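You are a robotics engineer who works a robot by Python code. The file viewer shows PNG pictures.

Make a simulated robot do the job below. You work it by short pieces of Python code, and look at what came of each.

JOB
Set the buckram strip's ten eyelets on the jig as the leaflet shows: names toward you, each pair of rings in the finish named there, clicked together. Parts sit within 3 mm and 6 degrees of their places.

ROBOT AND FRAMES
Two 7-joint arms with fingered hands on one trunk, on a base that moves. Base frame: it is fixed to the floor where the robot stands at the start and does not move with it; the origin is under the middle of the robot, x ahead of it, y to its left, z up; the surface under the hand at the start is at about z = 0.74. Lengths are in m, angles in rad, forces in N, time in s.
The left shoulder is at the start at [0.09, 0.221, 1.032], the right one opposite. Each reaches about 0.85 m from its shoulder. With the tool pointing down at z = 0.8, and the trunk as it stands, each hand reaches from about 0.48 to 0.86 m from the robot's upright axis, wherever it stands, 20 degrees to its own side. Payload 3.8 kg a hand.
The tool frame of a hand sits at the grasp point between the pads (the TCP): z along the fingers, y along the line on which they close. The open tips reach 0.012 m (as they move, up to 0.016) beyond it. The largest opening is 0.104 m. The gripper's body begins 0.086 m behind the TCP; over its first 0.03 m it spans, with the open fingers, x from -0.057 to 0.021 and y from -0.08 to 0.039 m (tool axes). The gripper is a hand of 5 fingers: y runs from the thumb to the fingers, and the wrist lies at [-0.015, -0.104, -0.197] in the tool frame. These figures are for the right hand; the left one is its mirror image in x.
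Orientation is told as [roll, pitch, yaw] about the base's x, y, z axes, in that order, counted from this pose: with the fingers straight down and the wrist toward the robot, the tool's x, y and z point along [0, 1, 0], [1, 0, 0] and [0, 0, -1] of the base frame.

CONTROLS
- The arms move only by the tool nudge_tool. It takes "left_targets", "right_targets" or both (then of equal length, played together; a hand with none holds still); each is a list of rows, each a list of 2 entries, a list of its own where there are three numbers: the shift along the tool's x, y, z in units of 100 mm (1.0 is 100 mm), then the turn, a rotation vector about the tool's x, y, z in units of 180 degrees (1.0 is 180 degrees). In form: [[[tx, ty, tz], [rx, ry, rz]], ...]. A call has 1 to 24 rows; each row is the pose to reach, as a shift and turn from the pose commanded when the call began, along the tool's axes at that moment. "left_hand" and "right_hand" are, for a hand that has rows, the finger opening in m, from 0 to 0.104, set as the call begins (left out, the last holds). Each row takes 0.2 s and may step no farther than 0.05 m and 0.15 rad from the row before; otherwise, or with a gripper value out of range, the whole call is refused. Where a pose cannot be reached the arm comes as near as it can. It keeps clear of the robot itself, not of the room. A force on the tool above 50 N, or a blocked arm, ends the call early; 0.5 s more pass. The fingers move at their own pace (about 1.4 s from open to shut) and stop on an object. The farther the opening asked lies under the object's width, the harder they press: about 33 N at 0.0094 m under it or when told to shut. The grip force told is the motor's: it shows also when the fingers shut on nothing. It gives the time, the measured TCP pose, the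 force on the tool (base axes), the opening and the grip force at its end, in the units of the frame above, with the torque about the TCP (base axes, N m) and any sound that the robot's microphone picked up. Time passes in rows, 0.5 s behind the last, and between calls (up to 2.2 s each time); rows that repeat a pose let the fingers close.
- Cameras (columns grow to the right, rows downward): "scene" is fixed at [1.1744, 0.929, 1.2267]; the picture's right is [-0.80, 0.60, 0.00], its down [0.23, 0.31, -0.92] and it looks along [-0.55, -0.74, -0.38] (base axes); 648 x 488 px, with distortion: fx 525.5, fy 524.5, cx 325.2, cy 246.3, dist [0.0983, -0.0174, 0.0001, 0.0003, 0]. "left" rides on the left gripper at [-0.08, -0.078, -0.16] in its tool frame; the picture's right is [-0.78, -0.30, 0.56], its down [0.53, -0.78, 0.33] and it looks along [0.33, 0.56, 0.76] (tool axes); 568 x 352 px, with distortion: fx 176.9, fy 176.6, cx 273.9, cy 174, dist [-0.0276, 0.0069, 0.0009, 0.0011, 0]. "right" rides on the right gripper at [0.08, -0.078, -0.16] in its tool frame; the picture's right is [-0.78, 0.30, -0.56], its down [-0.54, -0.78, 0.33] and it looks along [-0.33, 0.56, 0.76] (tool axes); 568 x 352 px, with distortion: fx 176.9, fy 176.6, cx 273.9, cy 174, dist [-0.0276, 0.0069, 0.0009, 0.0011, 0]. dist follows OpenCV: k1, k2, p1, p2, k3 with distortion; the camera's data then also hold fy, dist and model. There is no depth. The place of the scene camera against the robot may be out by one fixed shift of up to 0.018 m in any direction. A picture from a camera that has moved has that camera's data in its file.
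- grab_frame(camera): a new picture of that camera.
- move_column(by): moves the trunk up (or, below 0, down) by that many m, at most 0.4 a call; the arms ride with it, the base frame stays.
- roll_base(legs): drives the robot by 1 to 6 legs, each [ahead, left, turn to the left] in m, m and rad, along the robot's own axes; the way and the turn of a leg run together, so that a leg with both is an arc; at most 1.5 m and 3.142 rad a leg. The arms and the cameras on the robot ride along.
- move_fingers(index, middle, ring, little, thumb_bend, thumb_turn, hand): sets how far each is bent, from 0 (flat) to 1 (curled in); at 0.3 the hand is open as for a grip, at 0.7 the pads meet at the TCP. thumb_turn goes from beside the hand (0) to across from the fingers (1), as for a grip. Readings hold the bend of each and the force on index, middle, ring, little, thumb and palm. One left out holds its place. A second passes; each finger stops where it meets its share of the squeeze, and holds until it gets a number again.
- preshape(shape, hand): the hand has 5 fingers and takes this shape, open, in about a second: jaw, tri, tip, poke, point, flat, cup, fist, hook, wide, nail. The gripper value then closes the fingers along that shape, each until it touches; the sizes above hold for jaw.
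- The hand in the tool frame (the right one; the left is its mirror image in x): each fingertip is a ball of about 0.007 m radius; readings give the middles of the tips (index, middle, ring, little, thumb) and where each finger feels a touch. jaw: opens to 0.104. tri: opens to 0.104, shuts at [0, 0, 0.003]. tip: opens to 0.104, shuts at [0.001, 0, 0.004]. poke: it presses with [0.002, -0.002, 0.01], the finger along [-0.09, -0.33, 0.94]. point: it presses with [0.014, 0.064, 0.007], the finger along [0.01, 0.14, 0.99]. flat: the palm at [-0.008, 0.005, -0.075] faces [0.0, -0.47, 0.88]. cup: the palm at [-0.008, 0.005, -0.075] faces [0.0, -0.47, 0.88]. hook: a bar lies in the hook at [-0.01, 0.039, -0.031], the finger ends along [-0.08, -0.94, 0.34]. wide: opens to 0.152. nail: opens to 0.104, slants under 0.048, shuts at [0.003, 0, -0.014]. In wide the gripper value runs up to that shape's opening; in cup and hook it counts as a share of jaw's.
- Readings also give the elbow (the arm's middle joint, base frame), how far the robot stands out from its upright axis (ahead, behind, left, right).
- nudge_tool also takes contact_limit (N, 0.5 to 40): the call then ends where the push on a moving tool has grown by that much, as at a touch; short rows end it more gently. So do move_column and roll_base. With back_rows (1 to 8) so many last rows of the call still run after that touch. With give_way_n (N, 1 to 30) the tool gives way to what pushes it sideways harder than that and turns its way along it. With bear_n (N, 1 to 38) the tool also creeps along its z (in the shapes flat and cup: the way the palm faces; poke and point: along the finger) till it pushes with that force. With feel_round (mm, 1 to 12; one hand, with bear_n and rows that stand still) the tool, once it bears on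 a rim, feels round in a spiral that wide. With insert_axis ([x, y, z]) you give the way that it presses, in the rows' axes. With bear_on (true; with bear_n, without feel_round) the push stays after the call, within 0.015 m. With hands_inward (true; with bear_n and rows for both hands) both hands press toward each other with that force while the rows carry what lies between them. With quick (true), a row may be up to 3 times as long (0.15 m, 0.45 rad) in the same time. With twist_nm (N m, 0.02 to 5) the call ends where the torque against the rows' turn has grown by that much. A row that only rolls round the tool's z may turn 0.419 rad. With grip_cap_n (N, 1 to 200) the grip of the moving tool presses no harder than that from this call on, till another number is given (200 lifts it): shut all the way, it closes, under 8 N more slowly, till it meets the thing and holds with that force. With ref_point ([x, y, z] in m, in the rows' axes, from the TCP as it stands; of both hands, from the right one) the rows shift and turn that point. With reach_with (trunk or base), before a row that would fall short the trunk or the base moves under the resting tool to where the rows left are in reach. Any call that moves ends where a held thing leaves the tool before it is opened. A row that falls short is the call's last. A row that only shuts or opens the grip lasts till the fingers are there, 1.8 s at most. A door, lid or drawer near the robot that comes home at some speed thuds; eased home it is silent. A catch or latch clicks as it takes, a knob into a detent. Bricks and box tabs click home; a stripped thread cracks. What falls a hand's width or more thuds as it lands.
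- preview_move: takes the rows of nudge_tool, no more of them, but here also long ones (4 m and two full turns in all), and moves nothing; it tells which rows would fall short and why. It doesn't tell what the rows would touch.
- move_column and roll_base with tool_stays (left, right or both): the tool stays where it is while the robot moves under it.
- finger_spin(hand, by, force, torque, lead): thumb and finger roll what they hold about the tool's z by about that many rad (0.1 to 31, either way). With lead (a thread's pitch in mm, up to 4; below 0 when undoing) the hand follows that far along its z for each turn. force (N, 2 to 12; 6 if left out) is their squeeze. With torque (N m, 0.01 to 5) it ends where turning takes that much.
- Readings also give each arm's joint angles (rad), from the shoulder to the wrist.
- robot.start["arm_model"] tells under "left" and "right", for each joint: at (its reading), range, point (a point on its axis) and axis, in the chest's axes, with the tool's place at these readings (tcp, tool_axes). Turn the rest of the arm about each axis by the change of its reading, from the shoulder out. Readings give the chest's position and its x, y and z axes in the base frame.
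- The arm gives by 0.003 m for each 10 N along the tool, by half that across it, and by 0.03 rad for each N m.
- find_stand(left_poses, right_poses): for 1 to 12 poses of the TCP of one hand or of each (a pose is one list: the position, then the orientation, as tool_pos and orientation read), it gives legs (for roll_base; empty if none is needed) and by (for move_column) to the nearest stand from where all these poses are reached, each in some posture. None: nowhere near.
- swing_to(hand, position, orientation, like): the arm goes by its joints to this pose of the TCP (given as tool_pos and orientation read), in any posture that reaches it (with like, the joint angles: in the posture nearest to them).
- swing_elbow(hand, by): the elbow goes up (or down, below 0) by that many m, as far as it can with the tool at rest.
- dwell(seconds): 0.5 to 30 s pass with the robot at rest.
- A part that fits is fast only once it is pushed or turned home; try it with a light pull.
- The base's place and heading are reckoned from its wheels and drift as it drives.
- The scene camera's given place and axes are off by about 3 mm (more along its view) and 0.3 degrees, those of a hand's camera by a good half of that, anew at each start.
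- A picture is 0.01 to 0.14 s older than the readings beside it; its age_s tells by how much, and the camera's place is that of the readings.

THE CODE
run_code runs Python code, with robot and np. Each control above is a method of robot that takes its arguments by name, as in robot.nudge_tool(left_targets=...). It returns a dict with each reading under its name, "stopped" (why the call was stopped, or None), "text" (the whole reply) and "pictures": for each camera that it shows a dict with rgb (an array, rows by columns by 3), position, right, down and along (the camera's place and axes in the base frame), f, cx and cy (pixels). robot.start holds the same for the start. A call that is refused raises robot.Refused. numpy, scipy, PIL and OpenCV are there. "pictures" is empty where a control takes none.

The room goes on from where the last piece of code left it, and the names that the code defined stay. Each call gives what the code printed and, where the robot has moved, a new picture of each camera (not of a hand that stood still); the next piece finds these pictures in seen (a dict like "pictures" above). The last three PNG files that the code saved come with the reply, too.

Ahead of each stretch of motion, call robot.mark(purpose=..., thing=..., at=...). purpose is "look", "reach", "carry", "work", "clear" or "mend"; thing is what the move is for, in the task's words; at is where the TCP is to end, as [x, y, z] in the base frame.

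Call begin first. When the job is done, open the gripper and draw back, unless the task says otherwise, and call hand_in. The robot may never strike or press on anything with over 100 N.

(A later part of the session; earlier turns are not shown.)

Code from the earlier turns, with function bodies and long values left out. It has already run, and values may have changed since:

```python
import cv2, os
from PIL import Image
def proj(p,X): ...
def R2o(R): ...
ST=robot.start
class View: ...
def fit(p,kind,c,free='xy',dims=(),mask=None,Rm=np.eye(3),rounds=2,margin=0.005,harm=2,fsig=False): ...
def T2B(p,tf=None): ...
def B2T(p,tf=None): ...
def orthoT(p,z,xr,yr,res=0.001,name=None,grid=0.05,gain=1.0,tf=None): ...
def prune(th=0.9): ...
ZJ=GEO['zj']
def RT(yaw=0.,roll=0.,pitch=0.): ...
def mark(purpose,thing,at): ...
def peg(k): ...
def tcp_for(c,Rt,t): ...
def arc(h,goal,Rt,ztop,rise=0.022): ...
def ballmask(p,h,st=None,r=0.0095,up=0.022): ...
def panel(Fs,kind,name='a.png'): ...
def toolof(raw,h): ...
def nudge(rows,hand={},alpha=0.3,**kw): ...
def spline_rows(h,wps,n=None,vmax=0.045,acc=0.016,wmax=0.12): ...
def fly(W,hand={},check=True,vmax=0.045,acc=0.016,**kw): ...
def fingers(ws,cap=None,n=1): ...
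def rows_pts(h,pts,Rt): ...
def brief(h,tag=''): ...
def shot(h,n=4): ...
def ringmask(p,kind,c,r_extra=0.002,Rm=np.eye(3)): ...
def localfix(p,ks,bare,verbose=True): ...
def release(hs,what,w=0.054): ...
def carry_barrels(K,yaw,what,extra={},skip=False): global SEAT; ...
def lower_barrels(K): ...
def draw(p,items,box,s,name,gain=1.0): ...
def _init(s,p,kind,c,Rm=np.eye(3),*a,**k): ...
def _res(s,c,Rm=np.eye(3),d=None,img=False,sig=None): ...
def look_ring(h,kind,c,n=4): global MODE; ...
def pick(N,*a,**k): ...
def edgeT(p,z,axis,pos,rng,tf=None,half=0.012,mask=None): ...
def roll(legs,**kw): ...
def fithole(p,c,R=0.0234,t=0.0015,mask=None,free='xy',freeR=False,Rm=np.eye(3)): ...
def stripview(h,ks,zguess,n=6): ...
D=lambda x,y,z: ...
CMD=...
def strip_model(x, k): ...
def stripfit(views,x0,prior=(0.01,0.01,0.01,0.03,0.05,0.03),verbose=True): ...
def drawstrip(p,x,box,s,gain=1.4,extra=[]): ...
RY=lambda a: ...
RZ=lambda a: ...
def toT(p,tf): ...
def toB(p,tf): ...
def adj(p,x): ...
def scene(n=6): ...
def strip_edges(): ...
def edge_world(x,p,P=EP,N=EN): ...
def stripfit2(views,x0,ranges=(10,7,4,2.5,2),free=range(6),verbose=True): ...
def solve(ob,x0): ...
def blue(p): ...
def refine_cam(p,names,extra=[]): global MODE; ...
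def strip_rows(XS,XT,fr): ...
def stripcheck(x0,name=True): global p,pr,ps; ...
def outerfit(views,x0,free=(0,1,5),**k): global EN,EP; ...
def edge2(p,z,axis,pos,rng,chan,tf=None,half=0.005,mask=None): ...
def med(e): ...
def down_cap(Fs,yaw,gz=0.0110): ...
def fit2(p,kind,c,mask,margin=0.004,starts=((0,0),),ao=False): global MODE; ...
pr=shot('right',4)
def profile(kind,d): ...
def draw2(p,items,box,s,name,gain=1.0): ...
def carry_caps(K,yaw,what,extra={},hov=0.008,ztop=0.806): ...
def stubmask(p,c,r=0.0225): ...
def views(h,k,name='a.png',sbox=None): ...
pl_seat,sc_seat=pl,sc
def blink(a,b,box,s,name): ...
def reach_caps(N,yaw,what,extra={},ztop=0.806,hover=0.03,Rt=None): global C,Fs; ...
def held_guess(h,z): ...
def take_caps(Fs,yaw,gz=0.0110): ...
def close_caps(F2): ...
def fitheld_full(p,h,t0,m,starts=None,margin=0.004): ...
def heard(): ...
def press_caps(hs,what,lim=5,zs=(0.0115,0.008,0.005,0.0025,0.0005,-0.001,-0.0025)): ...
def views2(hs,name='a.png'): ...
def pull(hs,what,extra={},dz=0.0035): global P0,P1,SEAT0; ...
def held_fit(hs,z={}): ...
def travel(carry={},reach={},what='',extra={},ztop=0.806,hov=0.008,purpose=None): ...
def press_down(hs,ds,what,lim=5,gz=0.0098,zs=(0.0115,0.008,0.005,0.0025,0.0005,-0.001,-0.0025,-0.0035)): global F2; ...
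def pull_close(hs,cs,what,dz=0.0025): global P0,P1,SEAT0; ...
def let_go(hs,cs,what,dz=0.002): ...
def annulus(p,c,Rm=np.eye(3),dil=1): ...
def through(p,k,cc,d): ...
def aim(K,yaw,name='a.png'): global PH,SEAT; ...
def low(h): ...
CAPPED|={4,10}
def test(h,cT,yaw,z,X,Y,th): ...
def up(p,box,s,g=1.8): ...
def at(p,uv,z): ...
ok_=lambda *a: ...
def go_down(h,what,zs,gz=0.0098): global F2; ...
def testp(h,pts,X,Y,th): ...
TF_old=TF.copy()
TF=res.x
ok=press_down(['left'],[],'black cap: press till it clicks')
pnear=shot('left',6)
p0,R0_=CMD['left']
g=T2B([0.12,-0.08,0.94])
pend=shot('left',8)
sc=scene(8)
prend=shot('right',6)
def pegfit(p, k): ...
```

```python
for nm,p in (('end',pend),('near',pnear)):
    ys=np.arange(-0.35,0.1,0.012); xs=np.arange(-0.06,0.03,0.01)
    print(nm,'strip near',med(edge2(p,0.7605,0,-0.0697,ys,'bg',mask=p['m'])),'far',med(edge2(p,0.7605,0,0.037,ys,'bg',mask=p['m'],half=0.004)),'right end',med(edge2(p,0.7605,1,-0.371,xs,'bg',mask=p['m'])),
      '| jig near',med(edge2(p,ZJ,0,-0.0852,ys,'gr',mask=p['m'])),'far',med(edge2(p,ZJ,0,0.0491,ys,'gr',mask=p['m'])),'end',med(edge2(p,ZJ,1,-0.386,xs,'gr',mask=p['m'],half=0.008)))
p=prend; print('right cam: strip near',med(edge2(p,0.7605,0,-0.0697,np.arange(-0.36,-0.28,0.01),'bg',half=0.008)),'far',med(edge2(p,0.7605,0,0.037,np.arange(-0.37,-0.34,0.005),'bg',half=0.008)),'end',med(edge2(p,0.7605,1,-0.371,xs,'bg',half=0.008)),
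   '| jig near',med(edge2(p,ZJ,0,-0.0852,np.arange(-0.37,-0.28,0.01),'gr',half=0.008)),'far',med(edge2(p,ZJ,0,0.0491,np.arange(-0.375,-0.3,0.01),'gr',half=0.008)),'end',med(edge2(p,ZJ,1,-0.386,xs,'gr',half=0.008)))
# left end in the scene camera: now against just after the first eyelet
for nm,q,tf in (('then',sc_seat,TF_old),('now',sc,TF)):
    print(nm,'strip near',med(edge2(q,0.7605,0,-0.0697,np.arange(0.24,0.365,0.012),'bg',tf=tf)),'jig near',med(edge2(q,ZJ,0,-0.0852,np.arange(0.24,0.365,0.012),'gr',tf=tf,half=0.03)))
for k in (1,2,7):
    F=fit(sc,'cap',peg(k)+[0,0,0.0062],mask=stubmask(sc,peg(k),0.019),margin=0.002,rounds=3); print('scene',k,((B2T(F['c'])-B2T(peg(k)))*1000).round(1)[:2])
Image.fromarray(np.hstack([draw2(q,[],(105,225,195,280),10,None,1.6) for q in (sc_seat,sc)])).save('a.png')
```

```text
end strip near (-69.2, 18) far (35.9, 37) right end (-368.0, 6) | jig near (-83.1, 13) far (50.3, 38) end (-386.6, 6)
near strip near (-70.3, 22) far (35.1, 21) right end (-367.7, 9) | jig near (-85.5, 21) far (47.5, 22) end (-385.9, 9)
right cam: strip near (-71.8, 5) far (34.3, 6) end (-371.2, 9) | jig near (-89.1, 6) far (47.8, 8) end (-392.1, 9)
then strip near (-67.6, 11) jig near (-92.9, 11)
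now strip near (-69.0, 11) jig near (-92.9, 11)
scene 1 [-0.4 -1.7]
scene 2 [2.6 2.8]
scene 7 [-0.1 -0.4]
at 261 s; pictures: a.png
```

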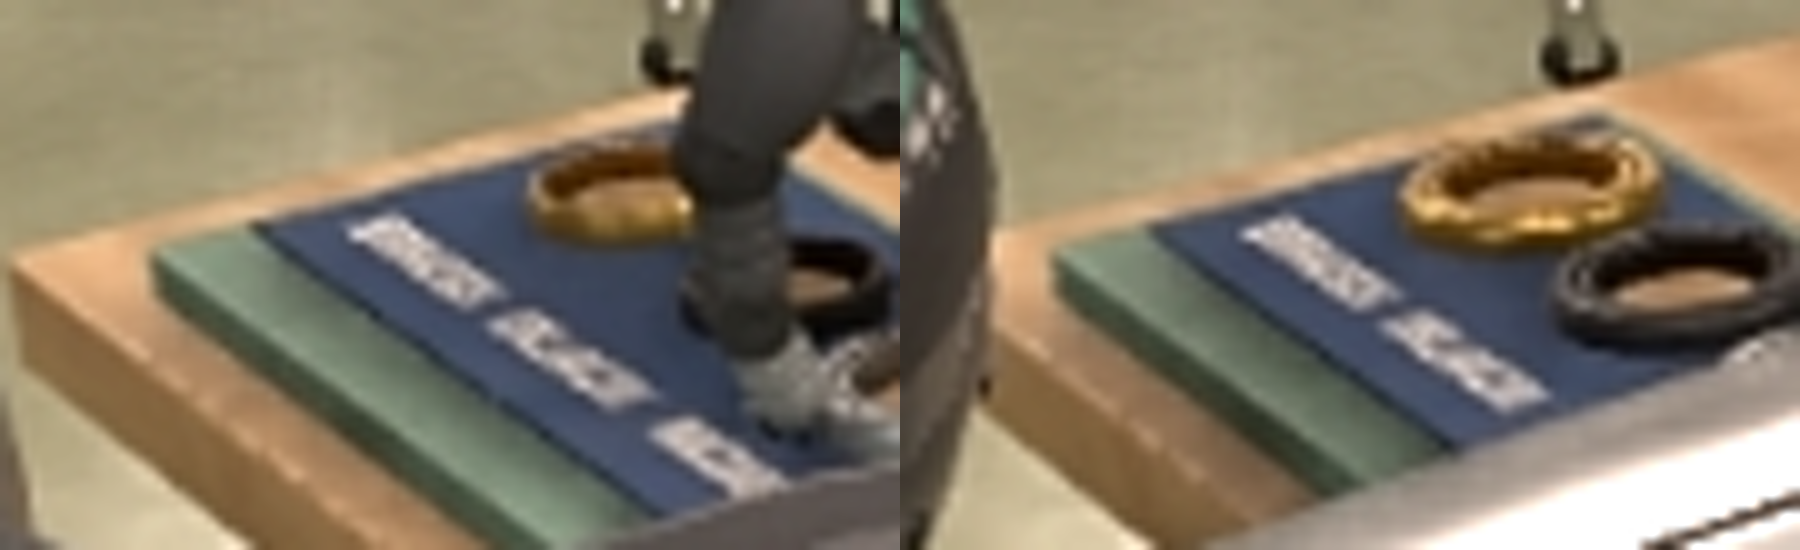

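```python
def samp(p,z,xs,ys,tf=None):
    X,Y=np.meshgrid(xs,ys,indexing='ij'); uv=proj(p,T2B(np.stack([X,Y,np.full_like(X,z)],-1),tf)).astype(np.float32)
    return cv2.remap(p['f32'].astype(np.float32),uv[...,0],uv[...,1],cv2.INTER_CUBIC),uv
def label_peg(p,k,tf=None):
    y0=(5.5-k)*0.072; ys=y0+np.arange(-0.037,0.0371,0.0002)
    v,uv=samp(p,0.7605,np.arange(-0.058,-0.040,0.0005),ys,tf)
    if uv.min()<1 or uv[...,1].max()>350 or uv[...,0].max()>566: return
    r=np.percentile(v[...,0],85,axis=0); on=np.where(r>0.5*(np.percentile(r,3)+np.percentile(r,70)))[0]; lab=(ys[on[0]]+ys[on[-1]])/2-y0
    xs=np.arange(-0.022,0.0221,0.0002); ys2=y0+xs; v,_=samp(p,0.7624,xs,ys2,tf); g=v[...,0]-v[...,2]; ctr=g[90:130,90:130].mean()
    n,lb=cv2.connectedComponents(((g>0.6*ctr)&(v[...,0]>0.72*v[90:130,90:130,0].mean())&(np.hypot(*np.meshgrid(xs,xs))<0.0195)).astype(np.uint8)); mm=lb==lb[110,110]; ii,jj=np.where(mm)
    print(k,'name centre %.1f width %.1f | peg top x %.1f y %.1f  dia %.1f x %.1f | name-peg %.1f'%(lab*1e3,(ys[on[-1]]-ys[on[0]])*1e3,xs[ii].mean()*1e3,xs[jj].mean()*1e3,np.ptp(ii)*0.2,np.ptp(jj)*0.2,lab*1e3-xs[jj].mean()*1e3))
print('end');  [label_peg(pend,k) for k in (6,7,8,9)]
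print('near'); [label_peg(pnear,k) for k in (9,10)]
print('before the caps'); [label_peg(pr,k,TF_old) for k in (9,10)]
xs=np.arange(-0.06,0.03,0.01)
print('before the caps: end',med(edge2(pr,0.7605,1,-0.371,xs,'bg',tf=TF_old,mask=pr['m'])),'jig end',med(edge2(pr,ZJ,1,-0.386,xs,'gr',tf=TF_old,half=0.008,mask=pr['m'])),
 'strip near',med(edge2(pr,0.7605,0,-0.0697,np.arange(-0.35,-0.2,0.012),'bg',tf=TF_old)),'far',med(edge2(pr,0.7605,0,0.037,np.arange(-0.35,-0.2,0.012),'bg',tf=TF_old)),
 'jig near',med(edge2(pr,ZJ,0,-0.0852,np.arange(-0.35,-0.2,0.012),'gr',tf=TF_old)),'far',med(edge2(pr,ZJ,0,0.0491,np.arange(-0.35,-0.2,0.012),'gr',tf=TF_old)),B2T(np.array(pr['position']),TF_old).round(3),B2T(np.array(pend['position'])).round(3),B2T(np.array(pnear['position'])).round(3),B2T(np.array(prend['position'])).round(3))
orthoT(pend,0.7615,(-0.10,0.06),(-0.40,-0.0),0.0003,'a.png',gain=1.5,grid=0.02);
```

```text
end
7 name centre 2.8 width 54.0 | peg top x 0.7 y 0.2  dia 30.4 x 30.8 | name-peg 2.6
8 name centre 2.0 width 58.8 | peg top x 0.1 y 1.0  dia 31.0 x 30.6 | name-peg 1.0
9 name centre 2.5 width 58.6 | peg top x -0.8 y 2.2  dia 30.0 x 32.4 | name-peg 0.3
near
9 name centre 2.0 width 57.2 | peg top x -2.1 y 1.8  dia 30.8 x 31.6 | name-peg 0.2
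10 name centre 1.9 width 58.2 | peg top x -1.6 y 2.6  dia 31.2 x 31.2 | name-peg -0.7
before the caps
9 name centre 2.0 width 57.2 | peg top x -2.5 y 0.5  dia 29.8 x 30.6 | name-peg 1.5
10 name centre 1.4 width 58.4 | peg top x -3.2 y 0.7  dia 29.2 x 31.2 | name-peg 0.7
before the caps: end (-368.8, 8) jig end (-388.2, 7) strip near (-70.1, 13) far (35.8, 13) jig near (-86.4, 11) far (47.1, 13) [-0.02  -0.265  1.01 ] [ 0.013 -0.109  1.098] [-0.107 -0.2    0.933] [-0.215 -0.451  1.06 ]
at 261 s; pictures: a.png
```

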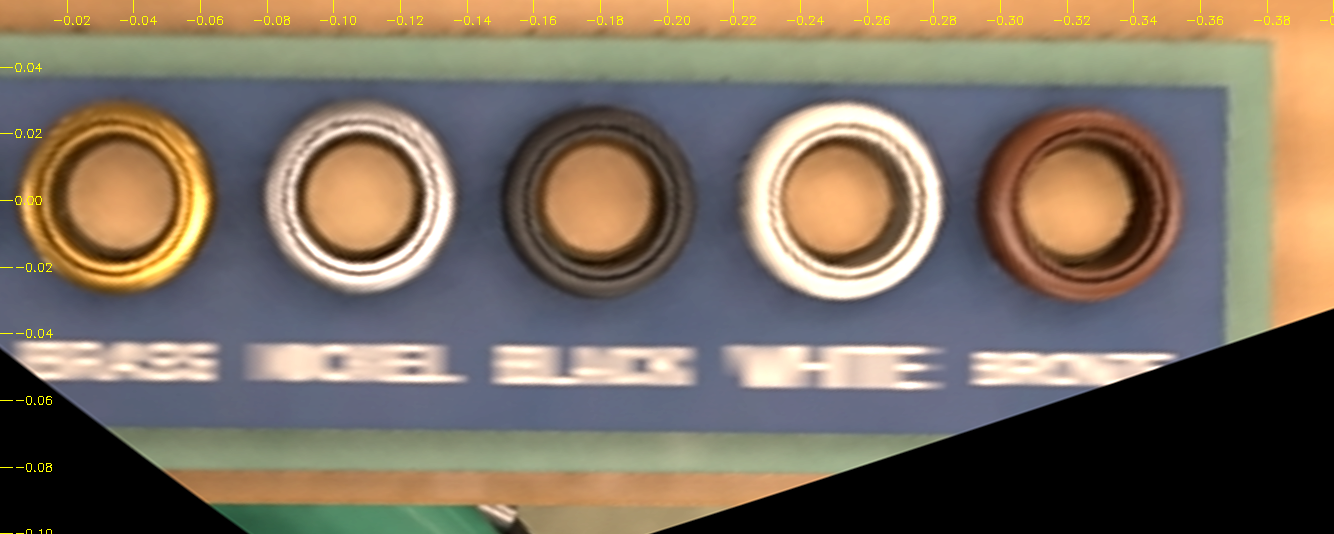

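Request:
hand_in()

```text
Handed in.
```

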